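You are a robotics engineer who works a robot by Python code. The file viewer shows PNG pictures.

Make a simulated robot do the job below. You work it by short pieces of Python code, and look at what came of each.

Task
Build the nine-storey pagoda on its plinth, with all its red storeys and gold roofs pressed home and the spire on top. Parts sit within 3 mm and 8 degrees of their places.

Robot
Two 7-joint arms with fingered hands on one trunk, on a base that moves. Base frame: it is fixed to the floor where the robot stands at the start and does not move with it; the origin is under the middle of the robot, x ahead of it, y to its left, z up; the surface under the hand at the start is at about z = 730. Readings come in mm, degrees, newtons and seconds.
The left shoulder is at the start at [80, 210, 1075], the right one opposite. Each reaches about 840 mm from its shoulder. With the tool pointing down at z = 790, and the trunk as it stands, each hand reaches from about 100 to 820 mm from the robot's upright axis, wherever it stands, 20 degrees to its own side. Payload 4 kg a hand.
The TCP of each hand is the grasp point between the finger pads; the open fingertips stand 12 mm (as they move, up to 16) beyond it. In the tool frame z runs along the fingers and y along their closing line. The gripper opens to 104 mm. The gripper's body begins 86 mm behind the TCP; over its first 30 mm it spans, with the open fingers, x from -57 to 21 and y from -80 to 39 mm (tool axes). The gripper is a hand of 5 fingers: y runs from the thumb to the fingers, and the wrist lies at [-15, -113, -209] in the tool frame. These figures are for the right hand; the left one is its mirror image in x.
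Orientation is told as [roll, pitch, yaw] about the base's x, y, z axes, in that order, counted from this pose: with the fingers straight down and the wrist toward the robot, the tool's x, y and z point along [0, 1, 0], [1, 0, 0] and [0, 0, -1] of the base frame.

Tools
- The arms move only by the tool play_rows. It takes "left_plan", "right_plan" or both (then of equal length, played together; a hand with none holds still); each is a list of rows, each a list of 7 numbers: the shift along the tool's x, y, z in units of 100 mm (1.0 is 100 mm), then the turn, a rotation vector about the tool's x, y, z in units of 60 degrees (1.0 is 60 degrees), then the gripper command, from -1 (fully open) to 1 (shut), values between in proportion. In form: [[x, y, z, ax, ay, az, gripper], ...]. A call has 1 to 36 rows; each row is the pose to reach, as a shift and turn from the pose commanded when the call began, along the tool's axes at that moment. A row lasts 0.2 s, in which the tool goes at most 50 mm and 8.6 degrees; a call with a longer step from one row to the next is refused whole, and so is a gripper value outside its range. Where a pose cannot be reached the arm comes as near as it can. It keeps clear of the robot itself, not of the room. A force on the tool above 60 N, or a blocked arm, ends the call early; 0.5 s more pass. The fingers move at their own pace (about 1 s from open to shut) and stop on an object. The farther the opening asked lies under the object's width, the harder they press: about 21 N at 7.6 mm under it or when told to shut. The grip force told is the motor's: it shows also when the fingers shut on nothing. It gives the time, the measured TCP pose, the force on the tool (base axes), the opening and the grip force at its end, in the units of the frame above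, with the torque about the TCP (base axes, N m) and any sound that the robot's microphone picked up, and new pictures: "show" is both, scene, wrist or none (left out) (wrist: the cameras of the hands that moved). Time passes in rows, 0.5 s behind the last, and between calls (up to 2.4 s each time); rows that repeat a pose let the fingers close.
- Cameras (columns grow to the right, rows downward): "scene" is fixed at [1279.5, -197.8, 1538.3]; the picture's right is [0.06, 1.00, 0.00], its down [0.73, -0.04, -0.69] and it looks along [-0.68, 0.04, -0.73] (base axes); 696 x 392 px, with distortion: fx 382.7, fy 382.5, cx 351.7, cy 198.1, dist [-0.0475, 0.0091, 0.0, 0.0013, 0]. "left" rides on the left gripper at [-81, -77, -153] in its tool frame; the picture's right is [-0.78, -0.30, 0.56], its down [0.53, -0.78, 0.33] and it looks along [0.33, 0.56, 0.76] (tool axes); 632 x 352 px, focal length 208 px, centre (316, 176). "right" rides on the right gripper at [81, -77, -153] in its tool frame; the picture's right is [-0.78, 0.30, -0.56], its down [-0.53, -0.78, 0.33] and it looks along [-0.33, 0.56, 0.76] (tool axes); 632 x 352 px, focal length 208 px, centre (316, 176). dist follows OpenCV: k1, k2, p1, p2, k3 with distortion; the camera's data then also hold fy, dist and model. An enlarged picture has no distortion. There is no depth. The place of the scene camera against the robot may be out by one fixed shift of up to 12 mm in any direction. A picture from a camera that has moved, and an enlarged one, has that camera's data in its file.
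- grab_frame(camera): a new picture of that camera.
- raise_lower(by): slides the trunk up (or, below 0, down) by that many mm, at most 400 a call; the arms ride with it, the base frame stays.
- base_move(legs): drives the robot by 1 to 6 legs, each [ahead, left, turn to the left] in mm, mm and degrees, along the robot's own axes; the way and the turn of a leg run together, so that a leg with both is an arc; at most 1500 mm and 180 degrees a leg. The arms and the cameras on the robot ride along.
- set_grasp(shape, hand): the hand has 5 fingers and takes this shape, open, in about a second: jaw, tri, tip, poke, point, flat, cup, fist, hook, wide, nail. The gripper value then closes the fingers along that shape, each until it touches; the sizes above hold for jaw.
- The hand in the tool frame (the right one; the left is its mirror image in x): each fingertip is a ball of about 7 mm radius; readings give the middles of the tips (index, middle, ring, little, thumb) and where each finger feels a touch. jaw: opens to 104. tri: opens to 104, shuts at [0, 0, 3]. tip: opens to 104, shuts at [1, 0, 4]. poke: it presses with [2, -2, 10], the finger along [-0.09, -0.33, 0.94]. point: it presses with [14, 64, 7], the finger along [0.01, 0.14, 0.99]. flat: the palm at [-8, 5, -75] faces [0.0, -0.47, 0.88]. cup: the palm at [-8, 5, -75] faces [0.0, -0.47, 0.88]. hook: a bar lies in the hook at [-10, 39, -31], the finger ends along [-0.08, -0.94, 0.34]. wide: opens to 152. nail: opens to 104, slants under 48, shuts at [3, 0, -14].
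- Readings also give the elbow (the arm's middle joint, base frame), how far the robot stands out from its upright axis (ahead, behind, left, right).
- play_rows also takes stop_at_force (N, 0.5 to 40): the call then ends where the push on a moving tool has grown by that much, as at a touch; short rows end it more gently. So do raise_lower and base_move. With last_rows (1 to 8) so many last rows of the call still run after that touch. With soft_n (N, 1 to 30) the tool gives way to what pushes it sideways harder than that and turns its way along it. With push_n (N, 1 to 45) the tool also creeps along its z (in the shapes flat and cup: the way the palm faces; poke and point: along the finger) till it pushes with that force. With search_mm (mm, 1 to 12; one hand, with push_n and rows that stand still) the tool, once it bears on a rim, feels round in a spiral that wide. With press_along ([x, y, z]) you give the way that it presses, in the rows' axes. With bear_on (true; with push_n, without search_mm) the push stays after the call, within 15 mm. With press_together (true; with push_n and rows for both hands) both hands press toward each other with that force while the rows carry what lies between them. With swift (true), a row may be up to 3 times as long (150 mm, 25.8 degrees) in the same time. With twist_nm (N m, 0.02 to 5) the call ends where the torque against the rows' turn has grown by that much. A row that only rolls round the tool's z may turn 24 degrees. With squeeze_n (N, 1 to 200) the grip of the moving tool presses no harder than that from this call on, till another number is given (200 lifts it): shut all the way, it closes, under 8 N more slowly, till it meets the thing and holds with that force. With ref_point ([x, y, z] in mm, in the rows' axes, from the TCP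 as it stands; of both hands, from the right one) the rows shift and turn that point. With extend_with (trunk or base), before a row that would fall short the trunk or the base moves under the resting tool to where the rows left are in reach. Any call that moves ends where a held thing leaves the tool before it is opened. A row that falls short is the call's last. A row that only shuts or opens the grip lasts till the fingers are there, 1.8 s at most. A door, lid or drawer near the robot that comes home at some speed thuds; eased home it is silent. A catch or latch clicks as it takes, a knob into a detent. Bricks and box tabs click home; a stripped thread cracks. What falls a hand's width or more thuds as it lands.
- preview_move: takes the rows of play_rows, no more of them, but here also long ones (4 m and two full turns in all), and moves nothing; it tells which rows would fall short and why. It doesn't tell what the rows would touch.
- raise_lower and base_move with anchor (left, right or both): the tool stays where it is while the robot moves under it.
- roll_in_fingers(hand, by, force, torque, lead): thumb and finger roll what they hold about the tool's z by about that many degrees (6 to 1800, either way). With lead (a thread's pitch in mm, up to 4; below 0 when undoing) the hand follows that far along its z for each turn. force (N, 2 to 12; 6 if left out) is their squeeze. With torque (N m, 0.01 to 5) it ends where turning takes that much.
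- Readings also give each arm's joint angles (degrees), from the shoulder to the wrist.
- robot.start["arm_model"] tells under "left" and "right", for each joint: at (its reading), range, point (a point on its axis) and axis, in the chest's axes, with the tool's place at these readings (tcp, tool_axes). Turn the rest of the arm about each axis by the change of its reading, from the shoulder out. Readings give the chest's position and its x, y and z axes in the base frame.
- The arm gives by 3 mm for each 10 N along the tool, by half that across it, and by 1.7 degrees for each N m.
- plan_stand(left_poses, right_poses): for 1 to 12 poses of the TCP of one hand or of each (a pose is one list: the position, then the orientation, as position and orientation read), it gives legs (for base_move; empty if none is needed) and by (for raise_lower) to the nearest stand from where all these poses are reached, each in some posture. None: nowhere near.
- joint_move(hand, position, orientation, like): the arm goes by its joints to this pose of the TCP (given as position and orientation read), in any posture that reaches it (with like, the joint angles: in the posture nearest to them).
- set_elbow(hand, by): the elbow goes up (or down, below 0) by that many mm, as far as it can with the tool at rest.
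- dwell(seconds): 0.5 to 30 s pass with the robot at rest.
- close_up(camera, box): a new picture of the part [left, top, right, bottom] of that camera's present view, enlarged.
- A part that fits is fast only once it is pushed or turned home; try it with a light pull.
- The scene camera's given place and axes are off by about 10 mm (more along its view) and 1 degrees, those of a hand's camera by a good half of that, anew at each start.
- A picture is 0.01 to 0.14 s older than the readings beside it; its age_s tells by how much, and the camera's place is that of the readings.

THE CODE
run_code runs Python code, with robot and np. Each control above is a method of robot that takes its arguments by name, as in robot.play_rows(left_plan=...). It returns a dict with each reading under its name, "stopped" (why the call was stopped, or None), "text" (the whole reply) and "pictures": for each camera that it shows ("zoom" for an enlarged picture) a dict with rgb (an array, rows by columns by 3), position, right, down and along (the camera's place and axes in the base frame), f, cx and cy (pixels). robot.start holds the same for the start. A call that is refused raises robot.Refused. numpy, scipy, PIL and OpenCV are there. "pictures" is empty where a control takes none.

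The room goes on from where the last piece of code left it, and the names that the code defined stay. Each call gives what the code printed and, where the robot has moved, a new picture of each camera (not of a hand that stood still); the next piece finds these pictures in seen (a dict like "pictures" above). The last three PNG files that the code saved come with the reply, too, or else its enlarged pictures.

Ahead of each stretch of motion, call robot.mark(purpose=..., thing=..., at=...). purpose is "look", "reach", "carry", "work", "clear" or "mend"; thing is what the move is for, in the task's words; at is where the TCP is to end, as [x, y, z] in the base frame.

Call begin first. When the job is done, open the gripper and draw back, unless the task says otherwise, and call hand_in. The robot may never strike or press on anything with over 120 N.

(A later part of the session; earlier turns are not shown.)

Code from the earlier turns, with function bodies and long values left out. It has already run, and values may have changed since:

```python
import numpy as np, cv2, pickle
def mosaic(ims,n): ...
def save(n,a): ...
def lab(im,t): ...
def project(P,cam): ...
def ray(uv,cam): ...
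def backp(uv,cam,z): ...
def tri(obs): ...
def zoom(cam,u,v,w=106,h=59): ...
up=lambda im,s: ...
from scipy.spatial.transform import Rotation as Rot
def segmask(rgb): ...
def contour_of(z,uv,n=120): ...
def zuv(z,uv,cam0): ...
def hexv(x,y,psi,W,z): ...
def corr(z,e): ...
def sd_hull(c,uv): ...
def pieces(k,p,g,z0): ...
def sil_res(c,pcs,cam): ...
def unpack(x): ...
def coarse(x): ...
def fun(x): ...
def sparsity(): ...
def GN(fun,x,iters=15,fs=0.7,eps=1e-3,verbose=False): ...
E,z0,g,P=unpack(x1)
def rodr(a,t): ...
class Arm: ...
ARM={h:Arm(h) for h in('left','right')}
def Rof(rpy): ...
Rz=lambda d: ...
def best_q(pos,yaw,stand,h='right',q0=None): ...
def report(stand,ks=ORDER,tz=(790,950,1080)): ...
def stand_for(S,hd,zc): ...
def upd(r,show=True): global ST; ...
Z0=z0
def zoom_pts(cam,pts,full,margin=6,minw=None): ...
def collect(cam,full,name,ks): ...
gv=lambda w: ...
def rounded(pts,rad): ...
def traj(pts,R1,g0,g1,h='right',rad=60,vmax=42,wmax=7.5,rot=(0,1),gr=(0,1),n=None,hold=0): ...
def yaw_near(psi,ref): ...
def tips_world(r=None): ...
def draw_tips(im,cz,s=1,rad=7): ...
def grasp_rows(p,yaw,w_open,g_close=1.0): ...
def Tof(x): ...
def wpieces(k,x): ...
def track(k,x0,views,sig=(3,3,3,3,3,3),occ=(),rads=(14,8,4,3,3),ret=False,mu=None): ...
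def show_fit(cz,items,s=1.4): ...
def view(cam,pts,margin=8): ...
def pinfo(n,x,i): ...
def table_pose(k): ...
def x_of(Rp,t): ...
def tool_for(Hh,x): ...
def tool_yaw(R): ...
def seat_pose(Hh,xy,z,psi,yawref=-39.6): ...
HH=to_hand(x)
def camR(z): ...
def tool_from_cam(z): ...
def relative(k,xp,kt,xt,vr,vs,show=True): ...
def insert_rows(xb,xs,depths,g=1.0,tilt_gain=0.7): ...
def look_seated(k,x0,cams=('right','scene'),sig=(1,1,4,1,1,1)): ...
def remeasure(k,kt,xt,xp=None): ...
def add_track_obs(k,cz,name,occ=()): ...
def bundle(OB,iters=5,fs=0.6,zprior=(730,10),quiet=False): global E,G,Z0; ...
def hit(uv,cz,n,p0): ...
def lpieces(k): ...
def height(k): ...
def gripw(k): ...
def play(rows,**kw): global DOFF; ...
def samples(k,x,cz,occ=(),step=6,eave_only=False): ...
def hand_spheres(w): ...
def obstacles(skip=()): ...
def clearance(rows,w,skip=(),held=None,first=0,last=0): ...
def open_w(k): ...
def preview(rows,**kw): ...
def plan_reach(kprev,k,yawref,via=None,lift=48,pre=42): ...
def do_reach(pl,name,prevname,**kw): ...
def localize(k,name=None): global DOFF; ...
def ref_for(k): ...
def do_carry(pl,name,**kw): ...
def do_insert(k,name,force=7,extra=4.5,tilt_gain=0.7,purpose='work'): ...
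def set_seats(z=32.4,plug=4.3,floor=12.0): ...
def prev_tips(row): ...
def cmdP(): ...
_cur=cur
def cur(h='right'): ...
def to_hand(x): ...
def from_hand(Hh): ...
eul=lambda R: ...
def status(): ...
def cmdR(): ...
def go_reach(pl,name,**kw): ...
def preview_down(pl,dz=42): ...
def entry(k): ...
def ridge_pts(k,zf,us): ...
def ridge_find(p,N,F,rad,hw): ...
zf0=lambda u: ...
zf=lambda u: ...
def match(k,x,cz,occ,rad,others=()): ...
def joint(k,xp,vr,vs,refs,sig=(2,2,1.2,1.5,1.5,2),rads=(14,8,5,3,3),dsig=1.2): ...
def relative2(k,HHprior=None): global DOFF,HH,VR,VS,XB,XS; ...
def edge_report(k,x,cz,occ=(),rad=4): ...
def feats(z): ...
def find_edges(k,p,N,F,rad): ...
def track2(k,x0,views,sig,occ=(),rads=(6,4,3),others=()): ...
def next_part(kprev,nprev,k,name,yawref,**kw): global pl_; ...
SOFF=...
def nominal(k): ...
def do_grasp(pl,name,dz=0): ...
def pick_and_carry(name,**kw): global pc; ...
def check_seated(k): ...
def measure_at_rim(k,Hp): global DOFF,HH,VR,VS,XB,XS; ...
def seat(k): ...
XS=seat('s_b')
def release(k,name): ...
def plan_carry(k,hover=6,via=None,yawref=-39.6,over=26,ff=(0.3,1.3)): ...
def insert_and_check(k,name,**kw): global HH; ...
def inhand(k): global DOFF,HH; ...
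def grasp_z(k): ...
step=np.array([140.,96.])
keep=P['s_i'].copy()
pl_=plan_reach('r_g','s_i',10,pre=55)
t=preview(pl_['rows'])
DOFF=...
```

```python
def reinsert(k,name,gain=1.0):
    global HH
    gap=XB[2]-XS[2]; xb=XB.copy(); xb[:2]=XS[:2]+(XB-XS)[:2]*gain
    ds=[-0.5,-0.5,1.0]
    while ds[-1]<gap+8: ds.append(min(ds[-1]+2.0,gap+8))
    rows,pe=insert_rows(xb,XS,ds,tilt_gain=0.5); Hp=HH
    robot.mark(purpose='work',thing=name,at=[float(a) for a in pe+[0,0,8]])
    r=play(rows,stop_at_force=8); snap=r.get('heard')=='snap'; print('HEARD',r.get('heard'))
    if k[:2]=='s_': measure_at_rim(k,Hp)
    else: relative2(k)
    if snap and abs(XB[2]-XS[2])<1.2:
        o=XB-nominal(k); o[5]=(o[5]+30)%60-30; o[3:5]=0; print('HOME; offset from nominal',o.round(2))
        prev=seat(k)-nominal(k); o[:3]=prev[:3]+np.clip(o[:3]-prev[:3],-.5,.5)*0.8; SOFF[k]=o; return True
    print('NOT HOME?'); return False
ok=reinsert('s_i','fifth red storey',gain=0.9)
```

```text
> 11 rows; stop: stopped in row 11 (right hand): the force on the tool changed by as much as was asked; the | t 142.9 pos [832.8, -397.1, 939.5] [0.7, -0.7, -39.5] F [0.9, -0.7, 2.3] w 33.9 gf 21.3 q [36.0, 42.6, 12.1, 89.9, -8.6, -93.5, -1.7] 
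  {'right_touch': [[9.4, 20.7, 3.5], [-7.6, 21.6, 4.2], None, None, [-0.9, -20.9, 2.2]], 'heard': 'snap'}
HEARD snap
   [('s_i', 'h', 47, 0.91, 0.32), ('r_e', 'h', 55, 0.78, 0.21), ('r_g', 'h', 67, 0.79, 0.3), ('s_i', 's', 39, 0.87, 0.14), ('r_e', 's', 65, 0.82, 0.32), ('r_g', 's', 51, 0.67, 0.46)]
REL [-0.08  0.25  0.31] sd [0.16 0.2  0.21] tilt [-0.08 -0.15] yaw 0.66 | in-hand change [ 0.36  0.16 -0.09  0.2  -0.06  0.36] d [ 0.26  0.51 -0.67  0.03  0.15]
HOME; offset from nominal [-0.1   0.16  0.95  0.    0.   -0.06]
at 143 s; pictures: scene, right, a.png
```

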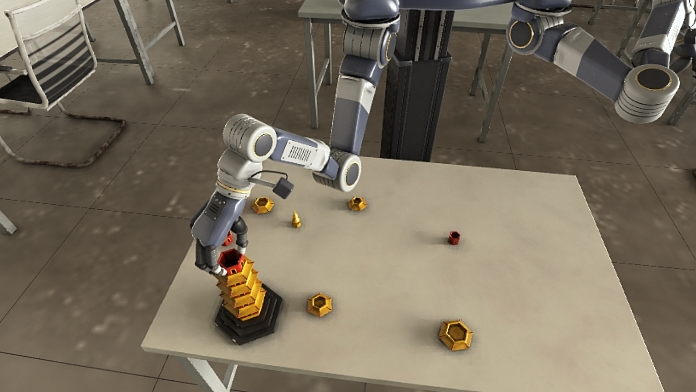

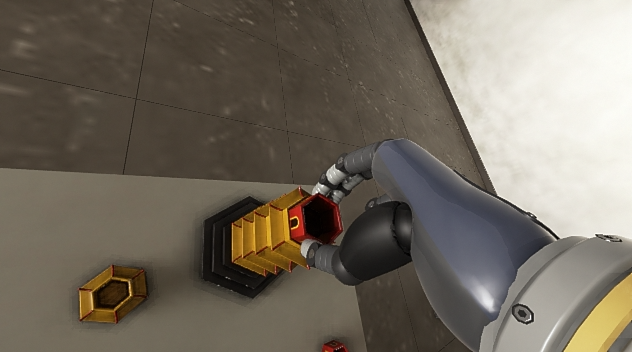

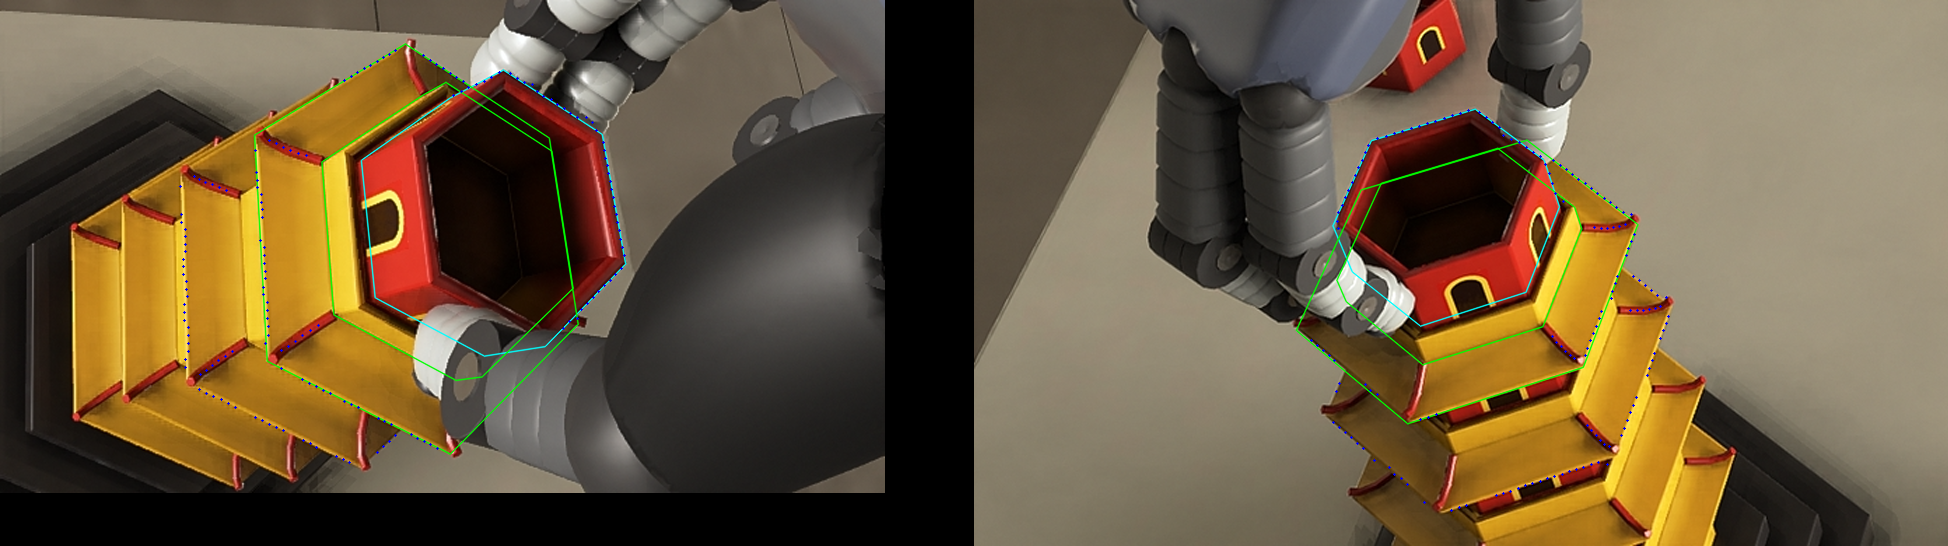

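```python
if next_part('s_i','fifth red storey','r_i','fifth gold roof',4): pick_and_carry('fifth gold roof',ff=(0,0),over=36)
```

```text
> 1 rows; stop:  | t 144.4 pos [830.8, -396.9, 939.2] [0.7, -0.1, -39.5] F [0.5, 0.0, 0.6] w 57.7 gf 0.0 q [36.0, 42.9, 12.2, 89.5, -8.7, -94.1, -1.6] 
  {'left_mean force': [0.04, -0.01, 0.22], 'right_mean force': [0.23, -0.25, 1.21]}
r_i yaw 4.2 rows 17 clear [('s_i', (27, 2.5, 0)), ('r_i', (33, 17.0, 0)), ('r_g', (47, 2.5, 0))] every row is in reach
> 17 rows; stop:  | t 148.7 pos [905.7, 61.5, 795.0] [-0.2, -0.2, 4.1] F [-0.4, -0.3, -0.3] w 58.8 gf 0.1 q [-5.6, 30.4, -8.4, 76.3, -8.3, -71.3, 20.2] 
  {}
on table r_i [ 0.4  -1.19  0.95 -0.01  0.01 -0.04] n [112] inl 0.98 med 0.09 sd [0.12 0.1  0.31 0.1  0.1  0.23]
seated s_i [-0.05 -0.03  0.93  0.12  0.02 -0.  ] n [43] inl 0.88 med 0.15 sd [0.15 0.13 0.19 0.27 0.29 0.49]
at [906.5  61.8 794.4] aim [905.7  61.6 795.3]
elbow [534.2, -77.1, 900.6]
> 6 rows; stop:  | t 151.3 pos [903.6, 59.6, 752.9] [-0.2, -0.2, 4.1] F [0.1, 0.5, 0.1] w 38.4 gf 21.3 q [-5.6, 27.9, -8.5, 71.8, -9.2, -64.5, 21.6] 
  {'left_mean force': [-0.3, 0.0, -0.31], 'right_mean force': [-0.02, -0.04, 0.32], 'right_touch': [[8.7, 21.4, 4.0], [-7.8, 21.6, 3.6], None, None, [0.0, -21.9, 1.9]]}
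  tips [[8.0, 26.8, 4.5], [-8.3, 25.9, 3.4], [-0.7, -27.6, 3.7]]
hand  [-0.36 -0.45  0.9   0.01  0.01  0.82] n [72] inl 1.0 med 0.09 sd [0.21 0.15 0.46 0.27 0.26 0.21]
scene [-0.45  0.04  0.01 -0.   -0.01  0.19] n [22] inl 1.0 med 0.17 sd [0.34 0.27 0.3  0.3  0.3  0.75]
in hand [ 0.37 -0.06 23.08] d [ 0.09 -0.49  0.9 ]
r_i rows 17 clear [('s_i', (41, 14.5, 27)), ('r_g', (61, 14.5, 27)), ('s_e', (76, 14.5, 27))] every row is in reach
> 17 rows; stop:  | t 155.7 pos [831.9, -395.5, 970.6] [-0.3, -0.3, -40.6] F [-0.3, -0.9, -0.5] w 35.9 gf 20.6 q [35.7, 47.5, 11.4, 89.5, -11.4, -98.4, -1.4] 
  {'right_touch': [[8.0, 22.3, 3.0], [-8.7, 21.9, 4.1], None, None, [0.0, -22.1, 2.4]]}
   [('r_i', 'h', 59, 0.86, 0.19), ('r_e', 'h', 53, 0.85, 0.26), ('r_g', 'h', 66, 0.73, 0.37), ('r_i', 's', 53, 0.91, 0.23), ('r_e', 's', 59, 0.8, 0.37), ('r_g', 's', 54, 0.8, 0.47)]
REL [-0.16 -0.43  9.72] sd [0.13 0.16 0.37] tilt [0.57 0.39] yaw -0.66 | in-hand change [-0.11 -0.11  0.08  0.77  0.42 -0.62] d [0.16 0.17 0.75 0.11 0.02]
at 156 s; pictures: scene, right, b.png, c.png, a.png
```

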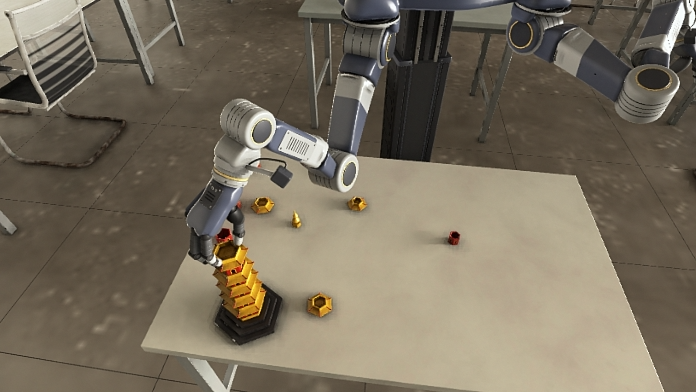

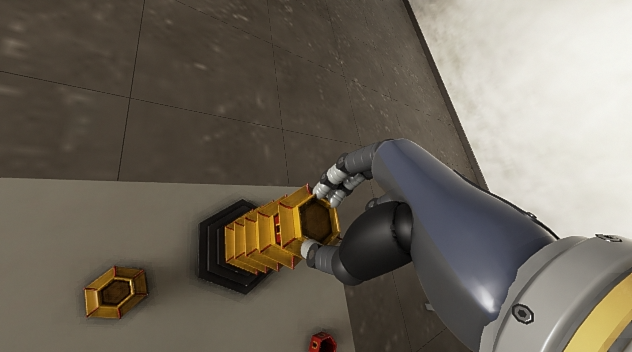

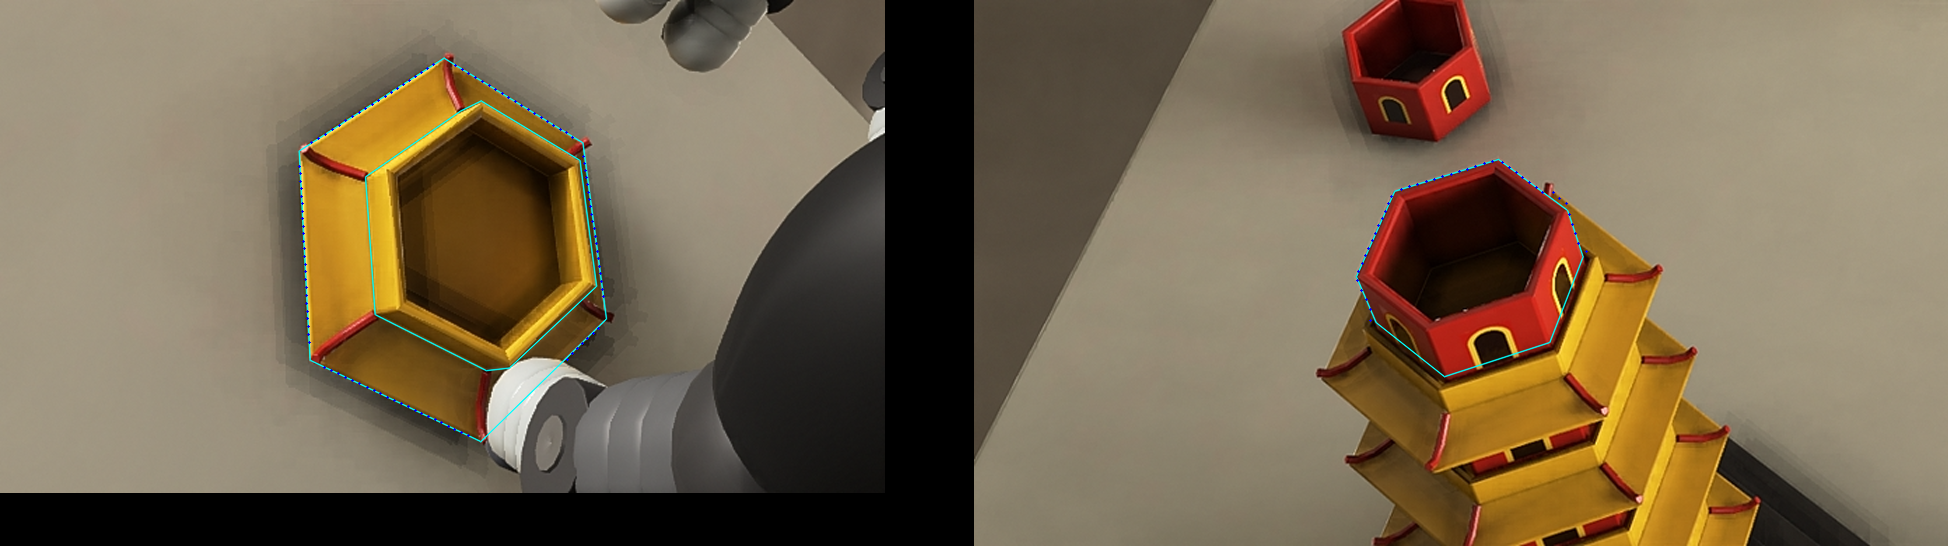

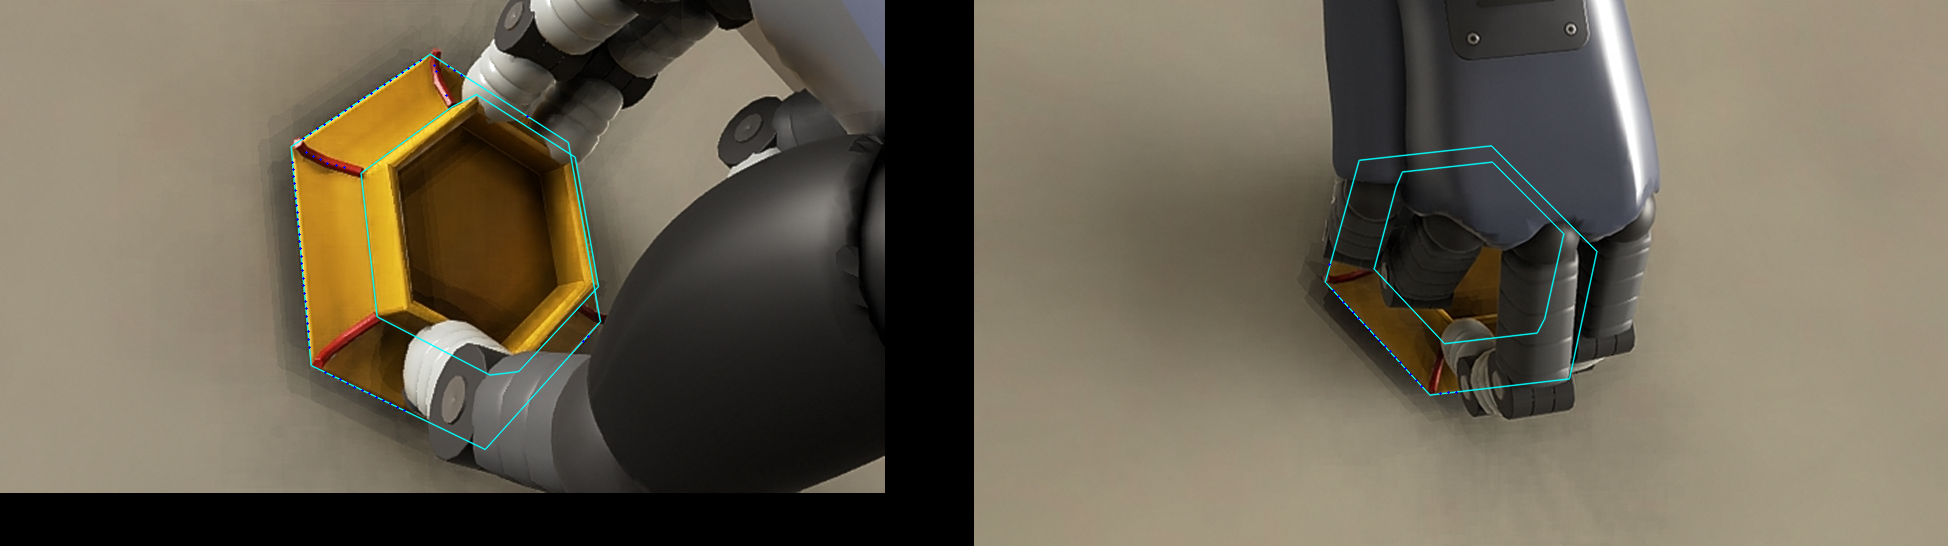

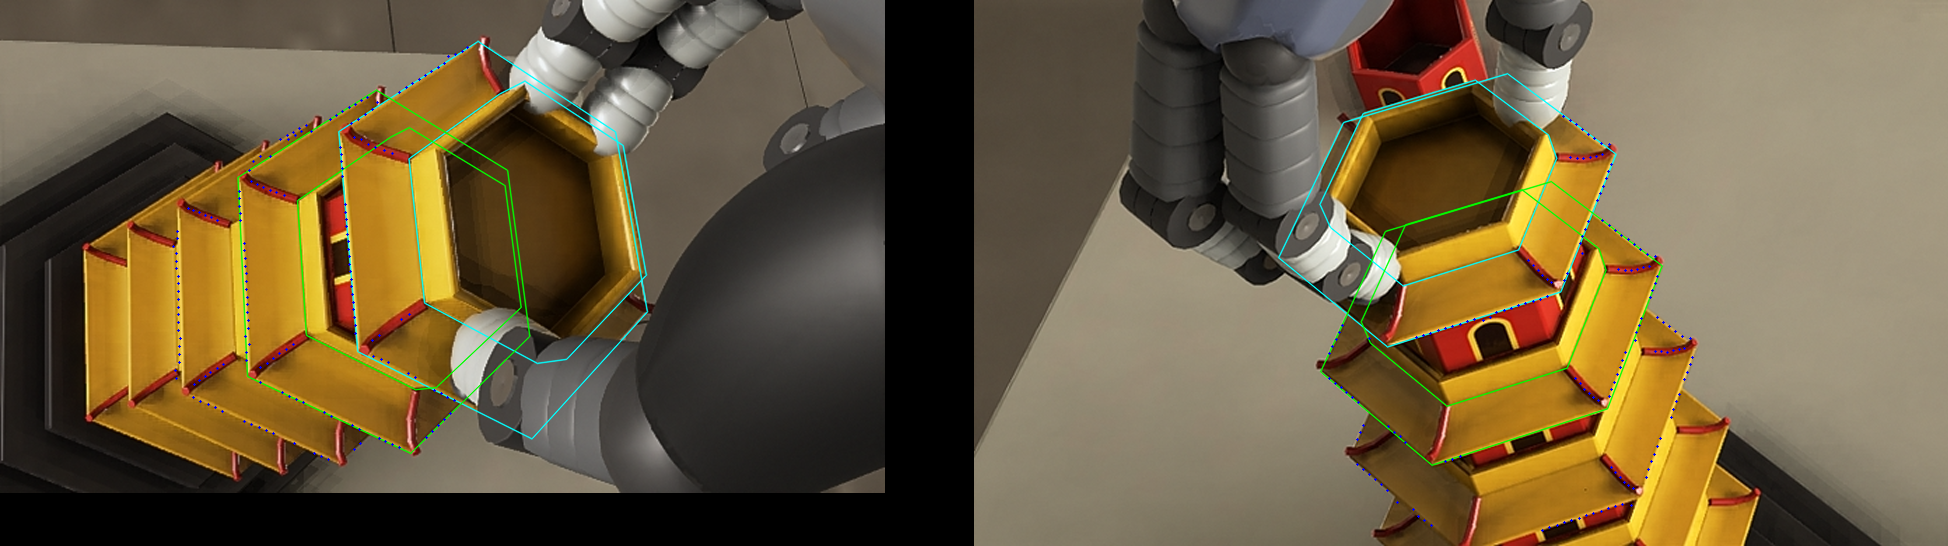

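```python
ok=insert_and_check('r_i','fifth gold roof')
```

```text
> 10 rows; stop: stopped in row 10 (right hand): the force on the tool changed by as much as was asked; the | t 158.2 pos [833.1, -395.4, 960.5] [-0.6, -1.0, -39.8] F [-0.4, -0.6, 2.4] w 35.9 gf 21.4 q [35.4, 45.6, 11.5, 90.1, -10.8, -96.5, -1.7] 
  {'right_touch': [[9.3, 21.5, 4.6], [-9.2, 22.1, 2.7], None, None, [0.7, -21.7, 3.3]], 'heard': 'snap'}
gap was 9.7 went down about 10.4 HEARD snap
   [('r_i', 'h', 40, 0.85, 0.09), ('r_e', 'h', 57, 0.68, 0.2), ('r_g', 'h', 67, 0.54, 0.67), ('r_i', 's', 60, 0.85, 0.24), ('r_e', 's', 62, 0.82, 0.34), ('r_g', 's', 49, 0.71, 0.8)]
REL [ 0.16  0.52 -0.05] sd [0.12 0.13 0.24] tilt [0.34 0.34] yaw 0.51 | in-hand change [-0.21  0.23  0.33  0.28  0.24  0.47] d [-0.58 -0.31 -0.2  -0.09 -0.05]
HOME; offset from nominal [0.11 0.49 0.88 0.   0.   0.51]
at 158 s; pictures: scene, right, a.png
```

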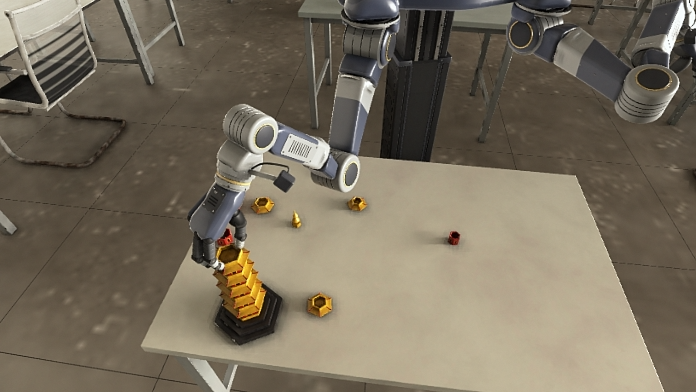

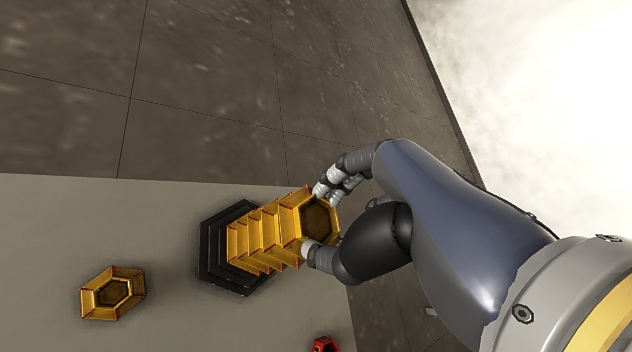

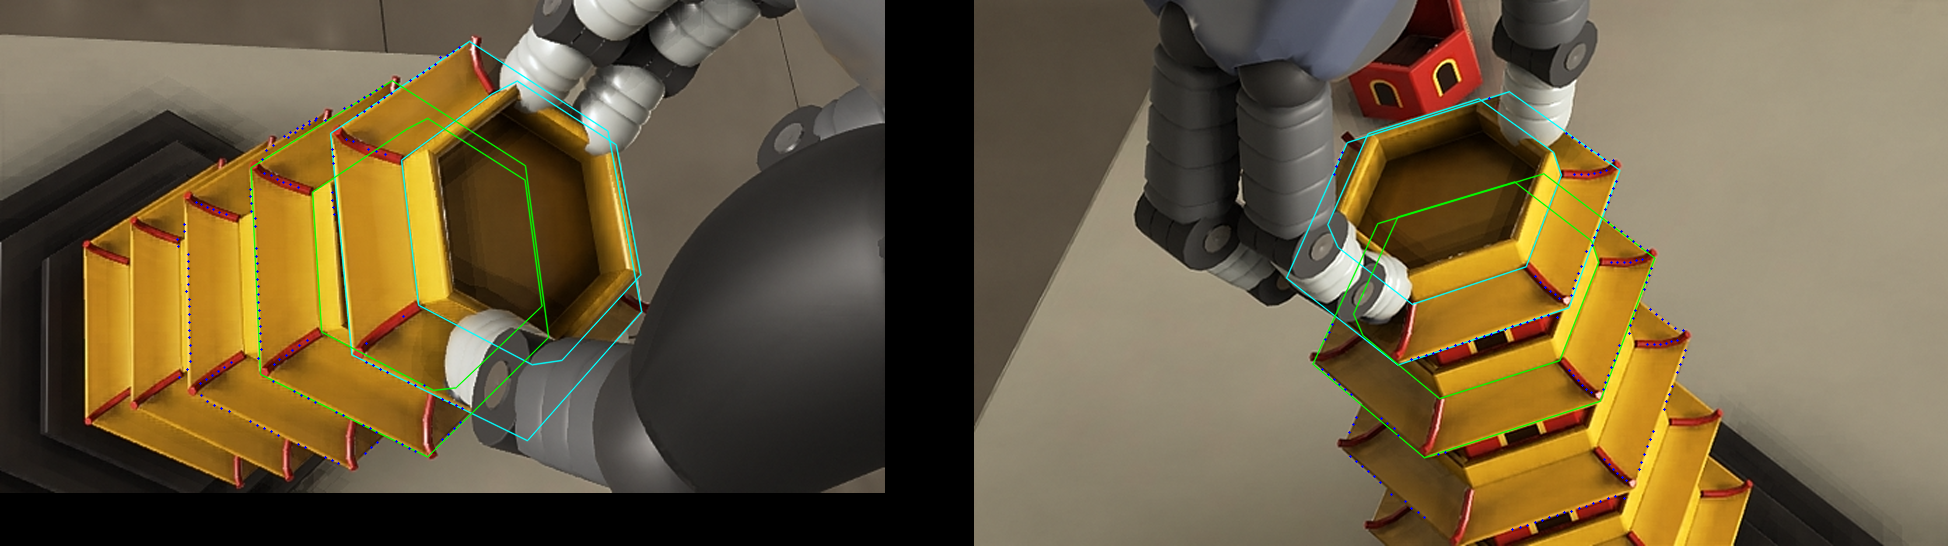

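```python
report((125,-50,10,1209),['s_d','r_b','s_c','r_c','s_a','r_h','s_h','r_d','spire'],tz=(1000,1165))
if ok:
    release('r_i','fifth gold roof')
    robot.mark(purpose='clear',thing='fifth gold roof',at=[float(a) for a in _cur()[0]+[0,0,40]])
    r=upd(robot.raise_lower(by=40))
    bx,by,hd=ST['robot x, y, heading']; step=np.array([125-bx,-50-by]); lg=Rz(-hd)[:2,:2]@step
    print(lg, r['right_position'])
    if r['right_position'][2]>994:
        robot.mark(purpose='reach',thing='sixth red storey',at=[float(P['s_d'][0]),float(P['s_d'][1]),797.])
        r=upd(robot.base_move(legs=[[float(lg[0]),float(lg[1]),0]])); DOFF=np.zeros(3); print(r['robot x, y, heading'],r['right_elbow'],r['chest position'])
```

```text
s_d ['-130:m19/q4=46', '-70:m45/q4=77', '-10:m51/q4=77', '50:m33/q4=46']
r_b ['-94:m20/q4=106', '-34:m21/q4=117', '26:m10/q4=122', '86:m31/q4=115']
s_c ['-95:m34/q4=92', '-35:m48/q4=99', '25:m23/q4=80', '85:m16/q4=53', '145:m11/q4=45']
r_c ['-112:m13/q4=91', '-52:m40/q4=107', '8:m40/q4=100', '68:m9/q4=77', '128:m21/q4=62']
s_a ['-101:m32/q4=115', '-41:m33/q4=114', '19:m12/q4=98', '139:m9/q4=84']
r_h ['-29:m41/q4=43', '31:m32/q4=34']
s_h ['6:m50/q4=56', '66:m52/q4=54']
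r_d ['-133:m17/q4=71', '-73:m4/q4=89', '-13:m39/q4=108', '47:m40/q4=107', '107:m19/q4=88']
spire ['-120:m6/q4=74', '-60:m37/q4=98', '0:m44/q4=103', '60:m23/q4=84', '120:m25/q4=60']
('plinth', 1000) ['-40:m29/q4=57', '20:m39/q4=46']
('plinth', 1165) ['-40:m19/q4=47', '20:m28/q4=34']
> 1 rows; stop:  | t 159.8 pos [832.6, -394.2, 959.7] [-0.6, -1.0, -39.7] F [0.3, -0.4, 0.5] w 59.8 gf 0.0 q [35.5, 45.3, 11.5, 90.4, -10.7, -96.5, -1.9] 
  {'left_mean force': [0.1, -0.07, -0.24], 'right_mean force': [-0.28, -0.48, 1.08]}
stop None | t 160.9 | pos [833.3, -394.9, 998.7] [-0.6, -0.9, -39.7] | F [0.2, 0.9, 1.1] T [0.0, 0.06, -0.02] | w 59.8 gf 0.0
[-187.38352445  -95.11311563] [833.3, -394.9, 998.7]
stop None | t 163.1 | pos [661.5, -522.1, 998.6] [-0.5, -0.9, -39.9] | F [-0.3, -0.2, 0.1] T [-0.01, -0.05, 0.01] | w 59.8 gf 0.1
[114.4, -47.7, 10.1] [413.6, -321.1, 984.9] [120.6, -43.8, 1207.8]
at 163 s; pictures: scene, right, left
```

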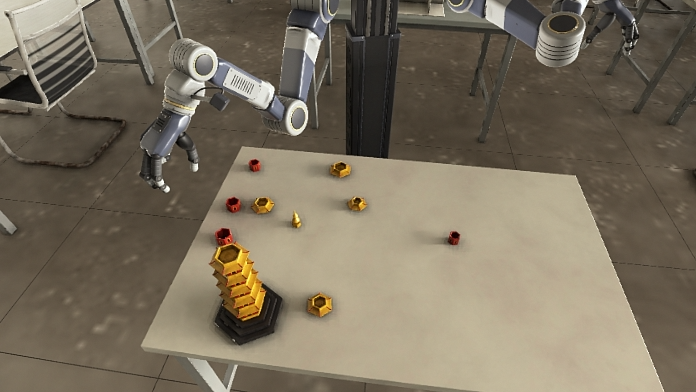

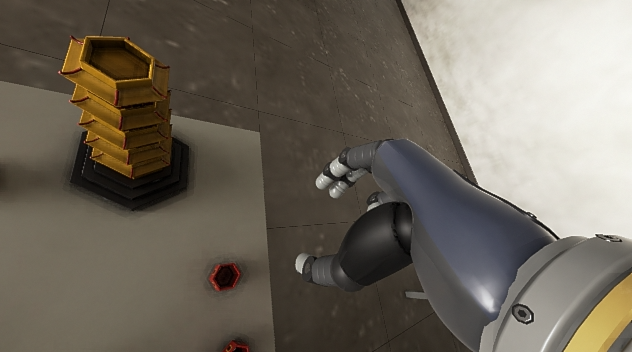

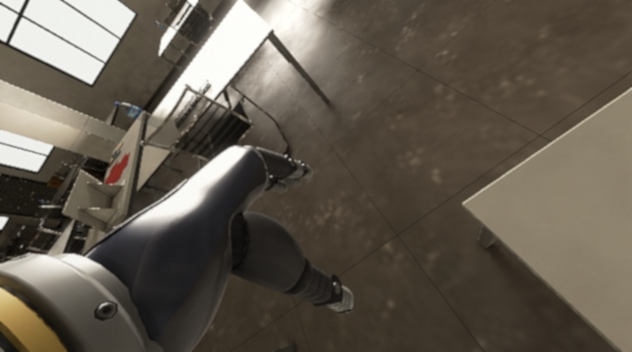

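```python
k='s_d'; yw=yaw_near(P[k][2],-10); tg=np.r_[P[k][:2],Z0+grasp_z(k)+42]
rows=traj([tg+[0,0,70],tg],Rof([0,0,yw]),gv(60),gv(open_w(k)),rad=60,rot=(0,0.9))
pl_=dict(k=k,kprev='r_i',rows=rows,tg=tg,yw=yw); t=preview_down(pl_); print(clearance(rows,60),t)
if t.startswith('every row'):
    go_reach(pl_,'sixth red storey')
    if np.linalg.norm(DOFF)<5: pick_and_carry('sixth red storey',ff=(0,0),over=36)
```

```text
[('s_d', (30, 8.0, 0)), ('s_c', (62, 8.0, 1)), ('r_c', (83, 8.0, 1))] every row is in reach
> 8 rows; stop:  | t 165.1 pos [619.3, -490.9, 796.1] [0.0, 0.0, -10.2] F [-0.3, -0.1, -0.3] w 58.3 gf 0.1 q [40.6, 19.6, 15.4, 84.2, 16.8, -73.1, -37.3] 
  {}
on table s_d [-0.12  0.86 -0.4   0.01 -0.02 -0.19] n [121] inl 1.0 med 0.1 sd [0.08 0.12 0.24 0.1  0.09 0.27]
seated r_i [-0.01  0.12  1.14 -0.    0.06  0.28] n [92] inl 0.79 med 0.18 sd [0.14 0.1  0.18 0.23 0.21 0.23]
at [ 619.5 -490.4  796. ] aim [ 620.6 -492.2  796.6]
> 5 rows; stop:  | t 167.7 pos [622.7, -494.1, 752.9] [0.0, 0.1, -10.2] F [-0.4, -0.4, 0.6] w 33.8 gf 21.3 q [40.7, 18.7, 15.7, 77.1, 18.0, -65.6, -40.1] 
  {'right_touch': [[9.3, 16.6, 4.4], [-9.2, 17.2, 4.2], None, None, [0.3, -21.0, 2.9]]}
  tips [[9.3, 22.0, 4.0], [-9.2, 21.2, 4.7], [-0.2, -25.7, 3.1]]
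hand  [ 2.84 -1.31  0.73 -0.01  0.09  0.5 ] n [105] inl 0.89 med 0.18 sd [0.11 0.13 0.23 0.26 0.26 0.34]
scene [ 0.57 -0.32 -0.01  0.    0.    0.49] n [27] inl 0.78 med 0.14 sd [0.36 0.25 0.3  0.29 0.3  1.08]
in hand [ 0.79 -1.68 23.43] d [ 2.27 -0.98  0.74]
s_d rows 14 clear [('r_i', (40, 11.5, 26)), ('s_c', (50, 0.0, 7)), ('s_i', (56, 11.5, 26))] every row is in reach
> 14 rows; stop:  | t 171.3 pos [834.9, -397.6, 987.1] [0.0, -0.2, -39.4] F [0.4, 0.7, 0.1] w 29.6 gf 21.2 q [19.2, 61.0, 4.2, 56.3, -19.5, -83.0, 23.3] 
  {'right_touch': [[8.3, 18.4, 3.9], [-9.6, 17.7, 3.2], None, None, [-1.0, -20.4, 3.4]]}
   [('s_d', 'h', 84, 0.89, 0.26), ('r_g', 'h', 63, 0.71, 0.38), ('r_i', 'h', 67, 0.85, 0.29), ('s_d', 's', 67, 0.9, 0.28), ('r_g', 's', 47, 0.74, 0.6), ('r_i', 's', 71, 0.89, 0.59)]
REL [ 0.84 -0.48 14.93] sd [0.11 0.17 0.19] tilt [0.21 0.81] yaw -0.65 | in-hand change [ 0.19 -0.3   0.04  0.19  0.85 -0.94] d [-0.03 -0.55 -0.95  0.21  0.04]
at 171 s; pictures: scene, right, b.png, c.png, a.png
```

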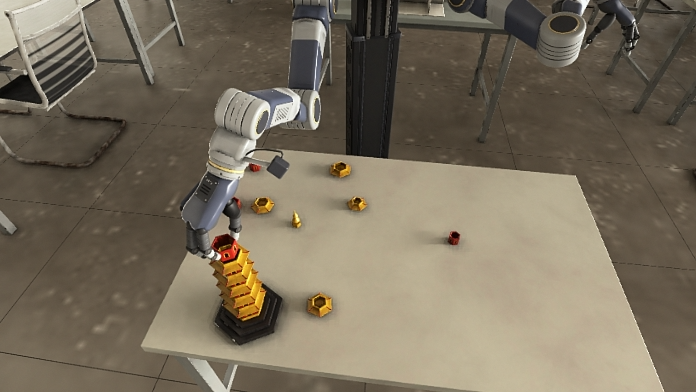

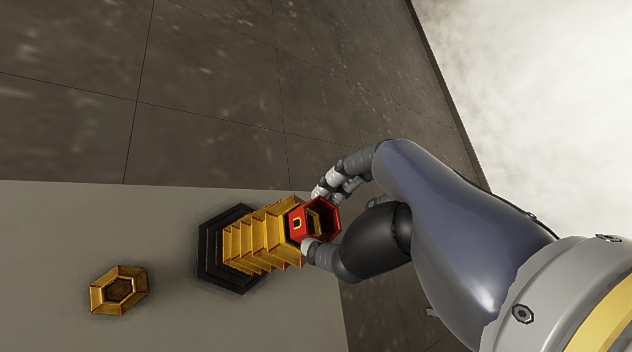

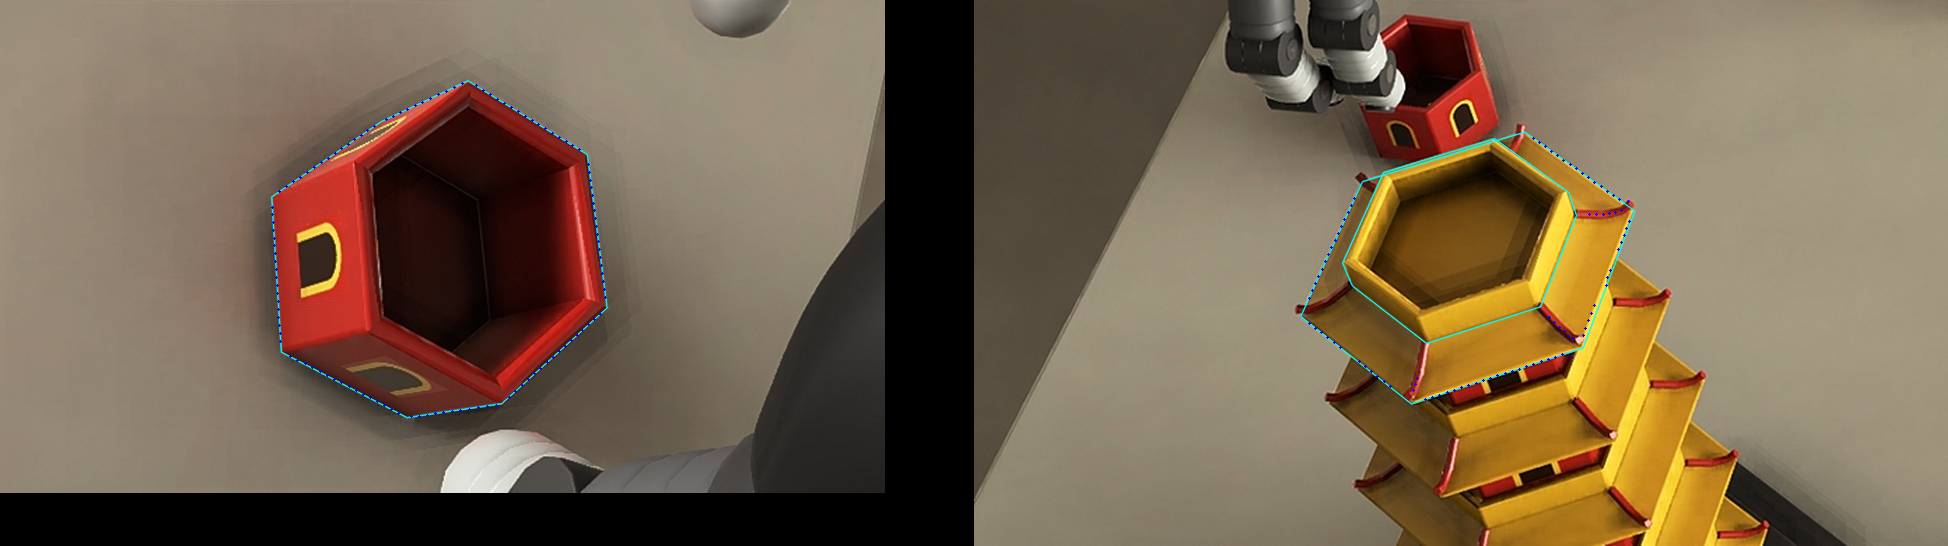

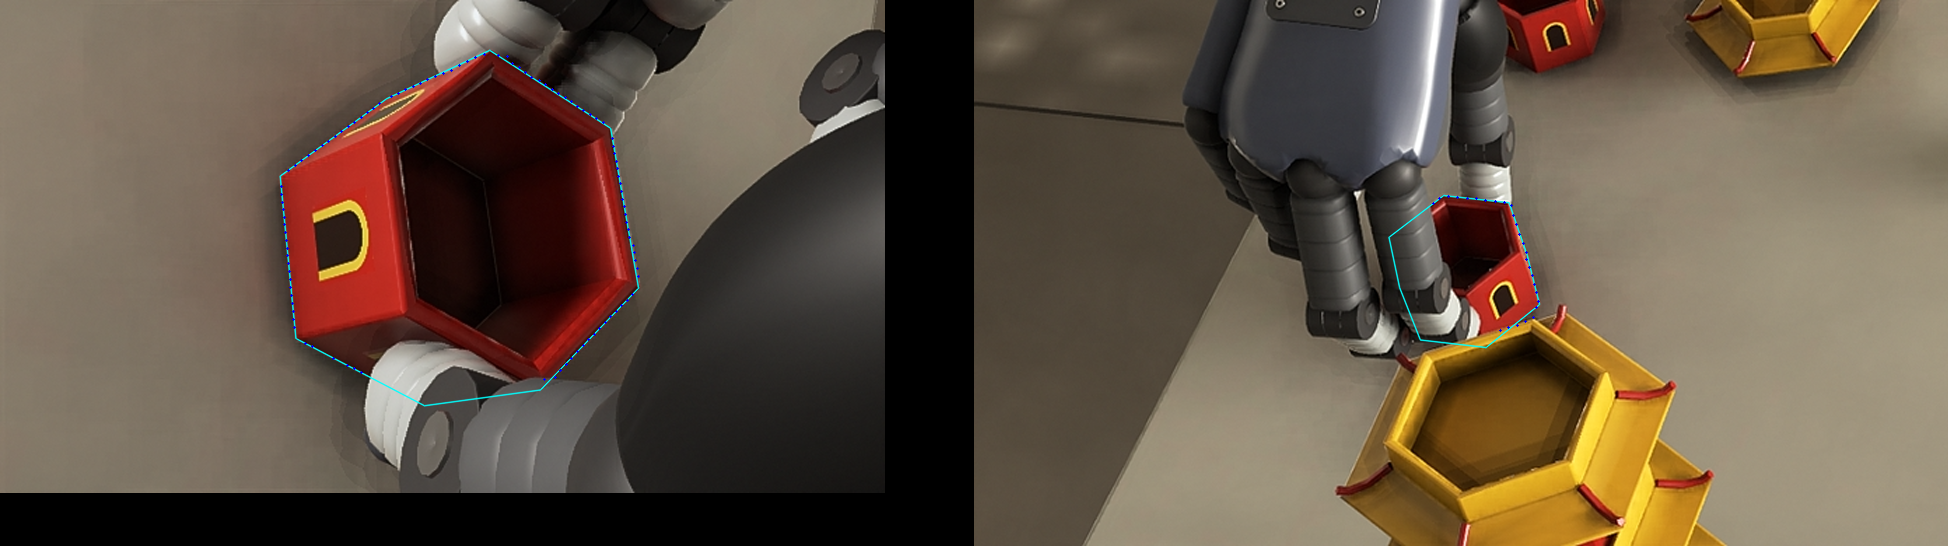

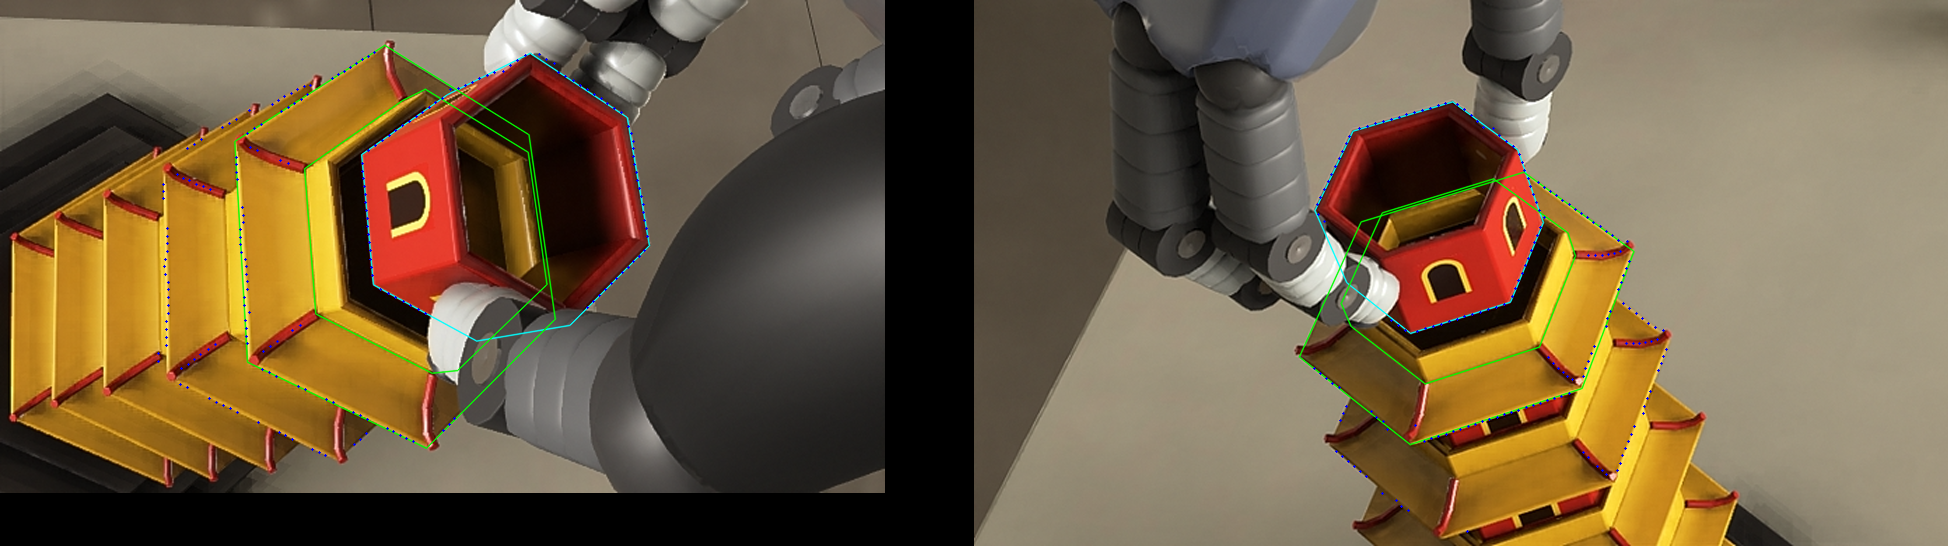

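```python
ok=insert_and_check('s_d','sixth red storey')
```

```text
> 12 rows; stop: stopped in row 12 (right hand): the force on the tool changed by as much as was asked; the | t 174.2 pos [834.0, -399.0, 972.4] [-0.1, -0.4, -39.1] F [0.0, 0.8, 2.5] w 29.7 gf 20.7 q [19.1, 58.9, 4.1, 56.8, -19.5, -81.2, 23.6] 
  {'right_touch': [[9.3, 18.2, 3.8], [-9.0, 17.5, 3.7], None, None, [0.2, -20.5, 3.1]], 'heard': 'snap'}
gap was 14.9 went down about 15.2 HEARD snap
   [('s_d', 'h', 45, 0.71, 0.4), ('r_g', 'h', 67, 0.69, 0.58), ('r_i', 'h', 64, 0.83, 0.41), ('s_d', 's', 38, 0.89, 0.16), ('r_g', 's', 49, 0.73, 0.62), ('r_i', 's', 67, 0.66, 0.75)]
REL [-0.15 -0.47 -0.1 ] sd [0.17 0.21 0.22] tilt [0.04 0.25] yaw -0.11 | in-hand change [ 0.02 -0.38 -0.25  0.11 -0.1   0.42] d [ 0.   -1.6   0.75  0.28 -0.23]
HOME; offset from nominal [-0.17 -0.35  1.04  0.    0.    0.17]
at 174 s; pictures: scene, right, a.png
```

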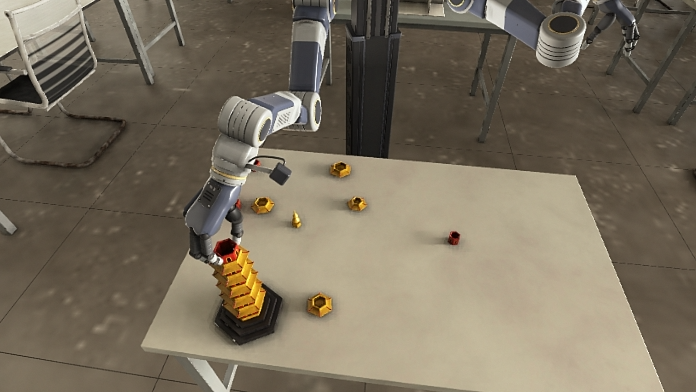

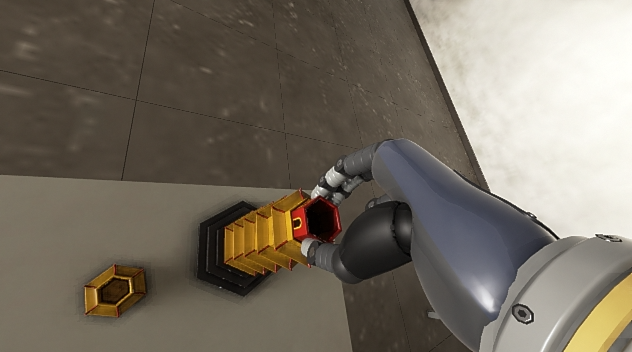

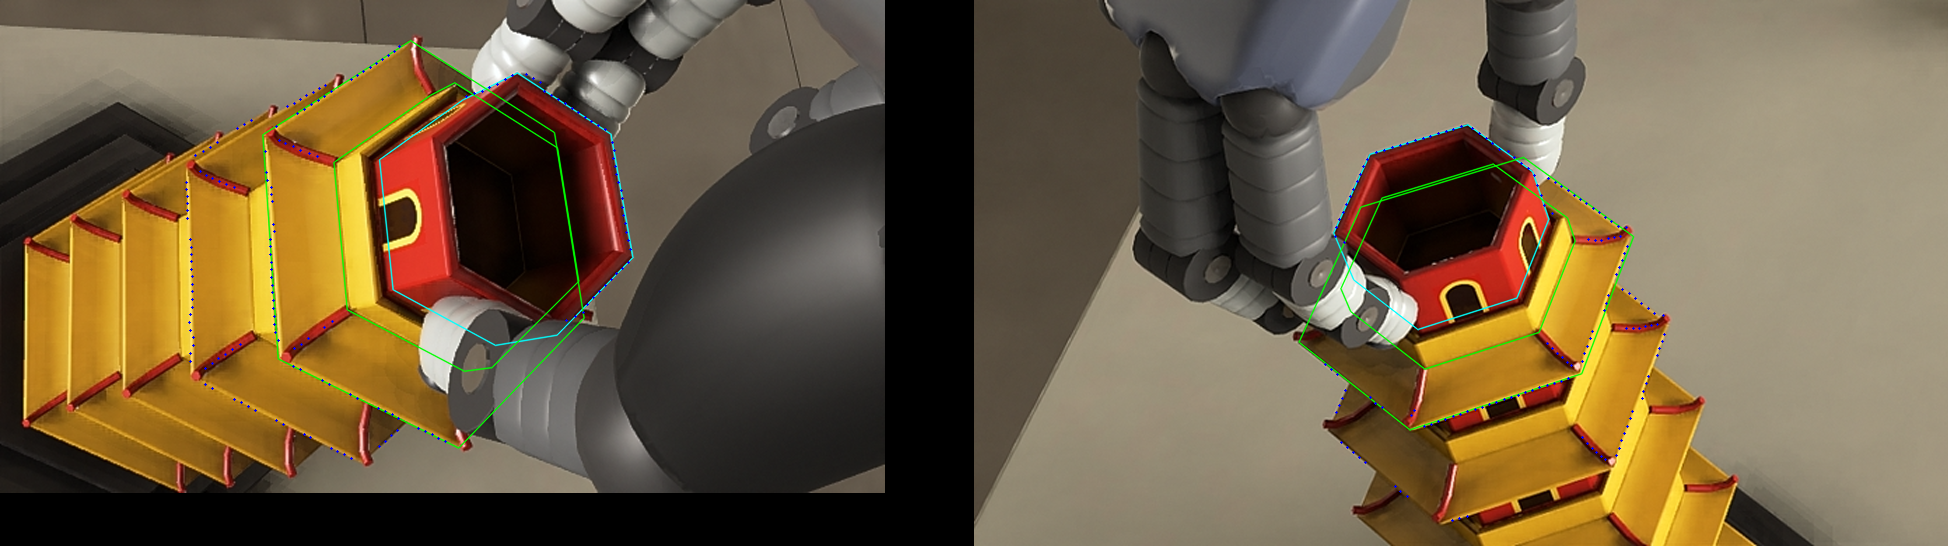

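```python
release('s_d','sixth red storey')
pl_=plan_reach('s_d','r_b',-34); print(preview_down(pl_))
def sim_path(rows):
    c=np.array(ST['chest position']); Rc=np.array(ST['chest axes']).T; q=np.array(ST['right_joint angles']); p0,Rs=cur(); A=ARM['right']
    for j,a in enumerate(rows):
        a=np.array(a); p=p0+Rs@a[:3]*100; R=Rs@Rot.from_rotvec(np.radians(a[3:6]*60)).as_matrix()
        q,e,ps=A.ik(Rc.T@(p-c),Rc.T@R,q,it=16,null=0.02)
        if j%3==0 or j==len(rows)-1: print(j,q.round(0),round(e,1),'elbow',(Rc@ps[3]+c).round(0),'wrist',(Rc@ps[5]+c).round(0))
sim_path(pl_['rows'])
```

```text
> 1 rows; stop:  | t 175.7 pos [834.0, -397.8, 972.3] [-0.1, -0.6, -39.0] F [0.7, -0.1, -0.6] w 54.0 gf 0.1 q [19.1, 58.7, 4.1, 56.9, -19.6, -81.1, 23.6] 
  {'left_mean force': [-0.02, 0.13, 0.01], 'right_mean force': [0.15, 0.05, 0.72]}
r_b yaw -34.0 rows 18 clear [('s_d', (25, 2.5, 0)), ('r_b', (33, 18.0, 0)), ('r_i', (45, 2.5, 0))] every row is in reach
every row is in reach
0 [ 19.  61.   4.  55. -20. -81.  23.] 0.0 elbow [ 481. -275. 1043.] wrist [ 735. -337. 1192.]
3 [ 16.  55.   6.  77. -21. -96.  19.] 0.0 elbow [ 464. -258. 1017.] wrist [ 672. -308. 1229.]
6 [   8.   36.    8.  105.  -24. -106.   18.] 0.0 elbow [ 393. -228.  953.] wrist [ 563. -261. 1199.]
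9 [  -3.   12.    9.  126.  -26. -106.   26.] 0.0 elbow [ 274. -224.  909.] wrist [ 461. -217. 1144.]
12 [-13. -18.  -3. 137. -33. -97.  50.] 0.0 elbow [ 129. -280.  928.] wrist [ 360. -174. 1089.]
15 [-18. -40. -23. 133. -51. -87.  79.] 0.0 elbow [  52. -341.  990.] wrist [ 266. -134. 1032.]
17 [-18. -43. -25. 127. -53. -82.  84.] 0.0 elbow [  43. -344. 1000.] wrist [ 252. -128. 1005.]
at 176 s; pictures: scene, right
```

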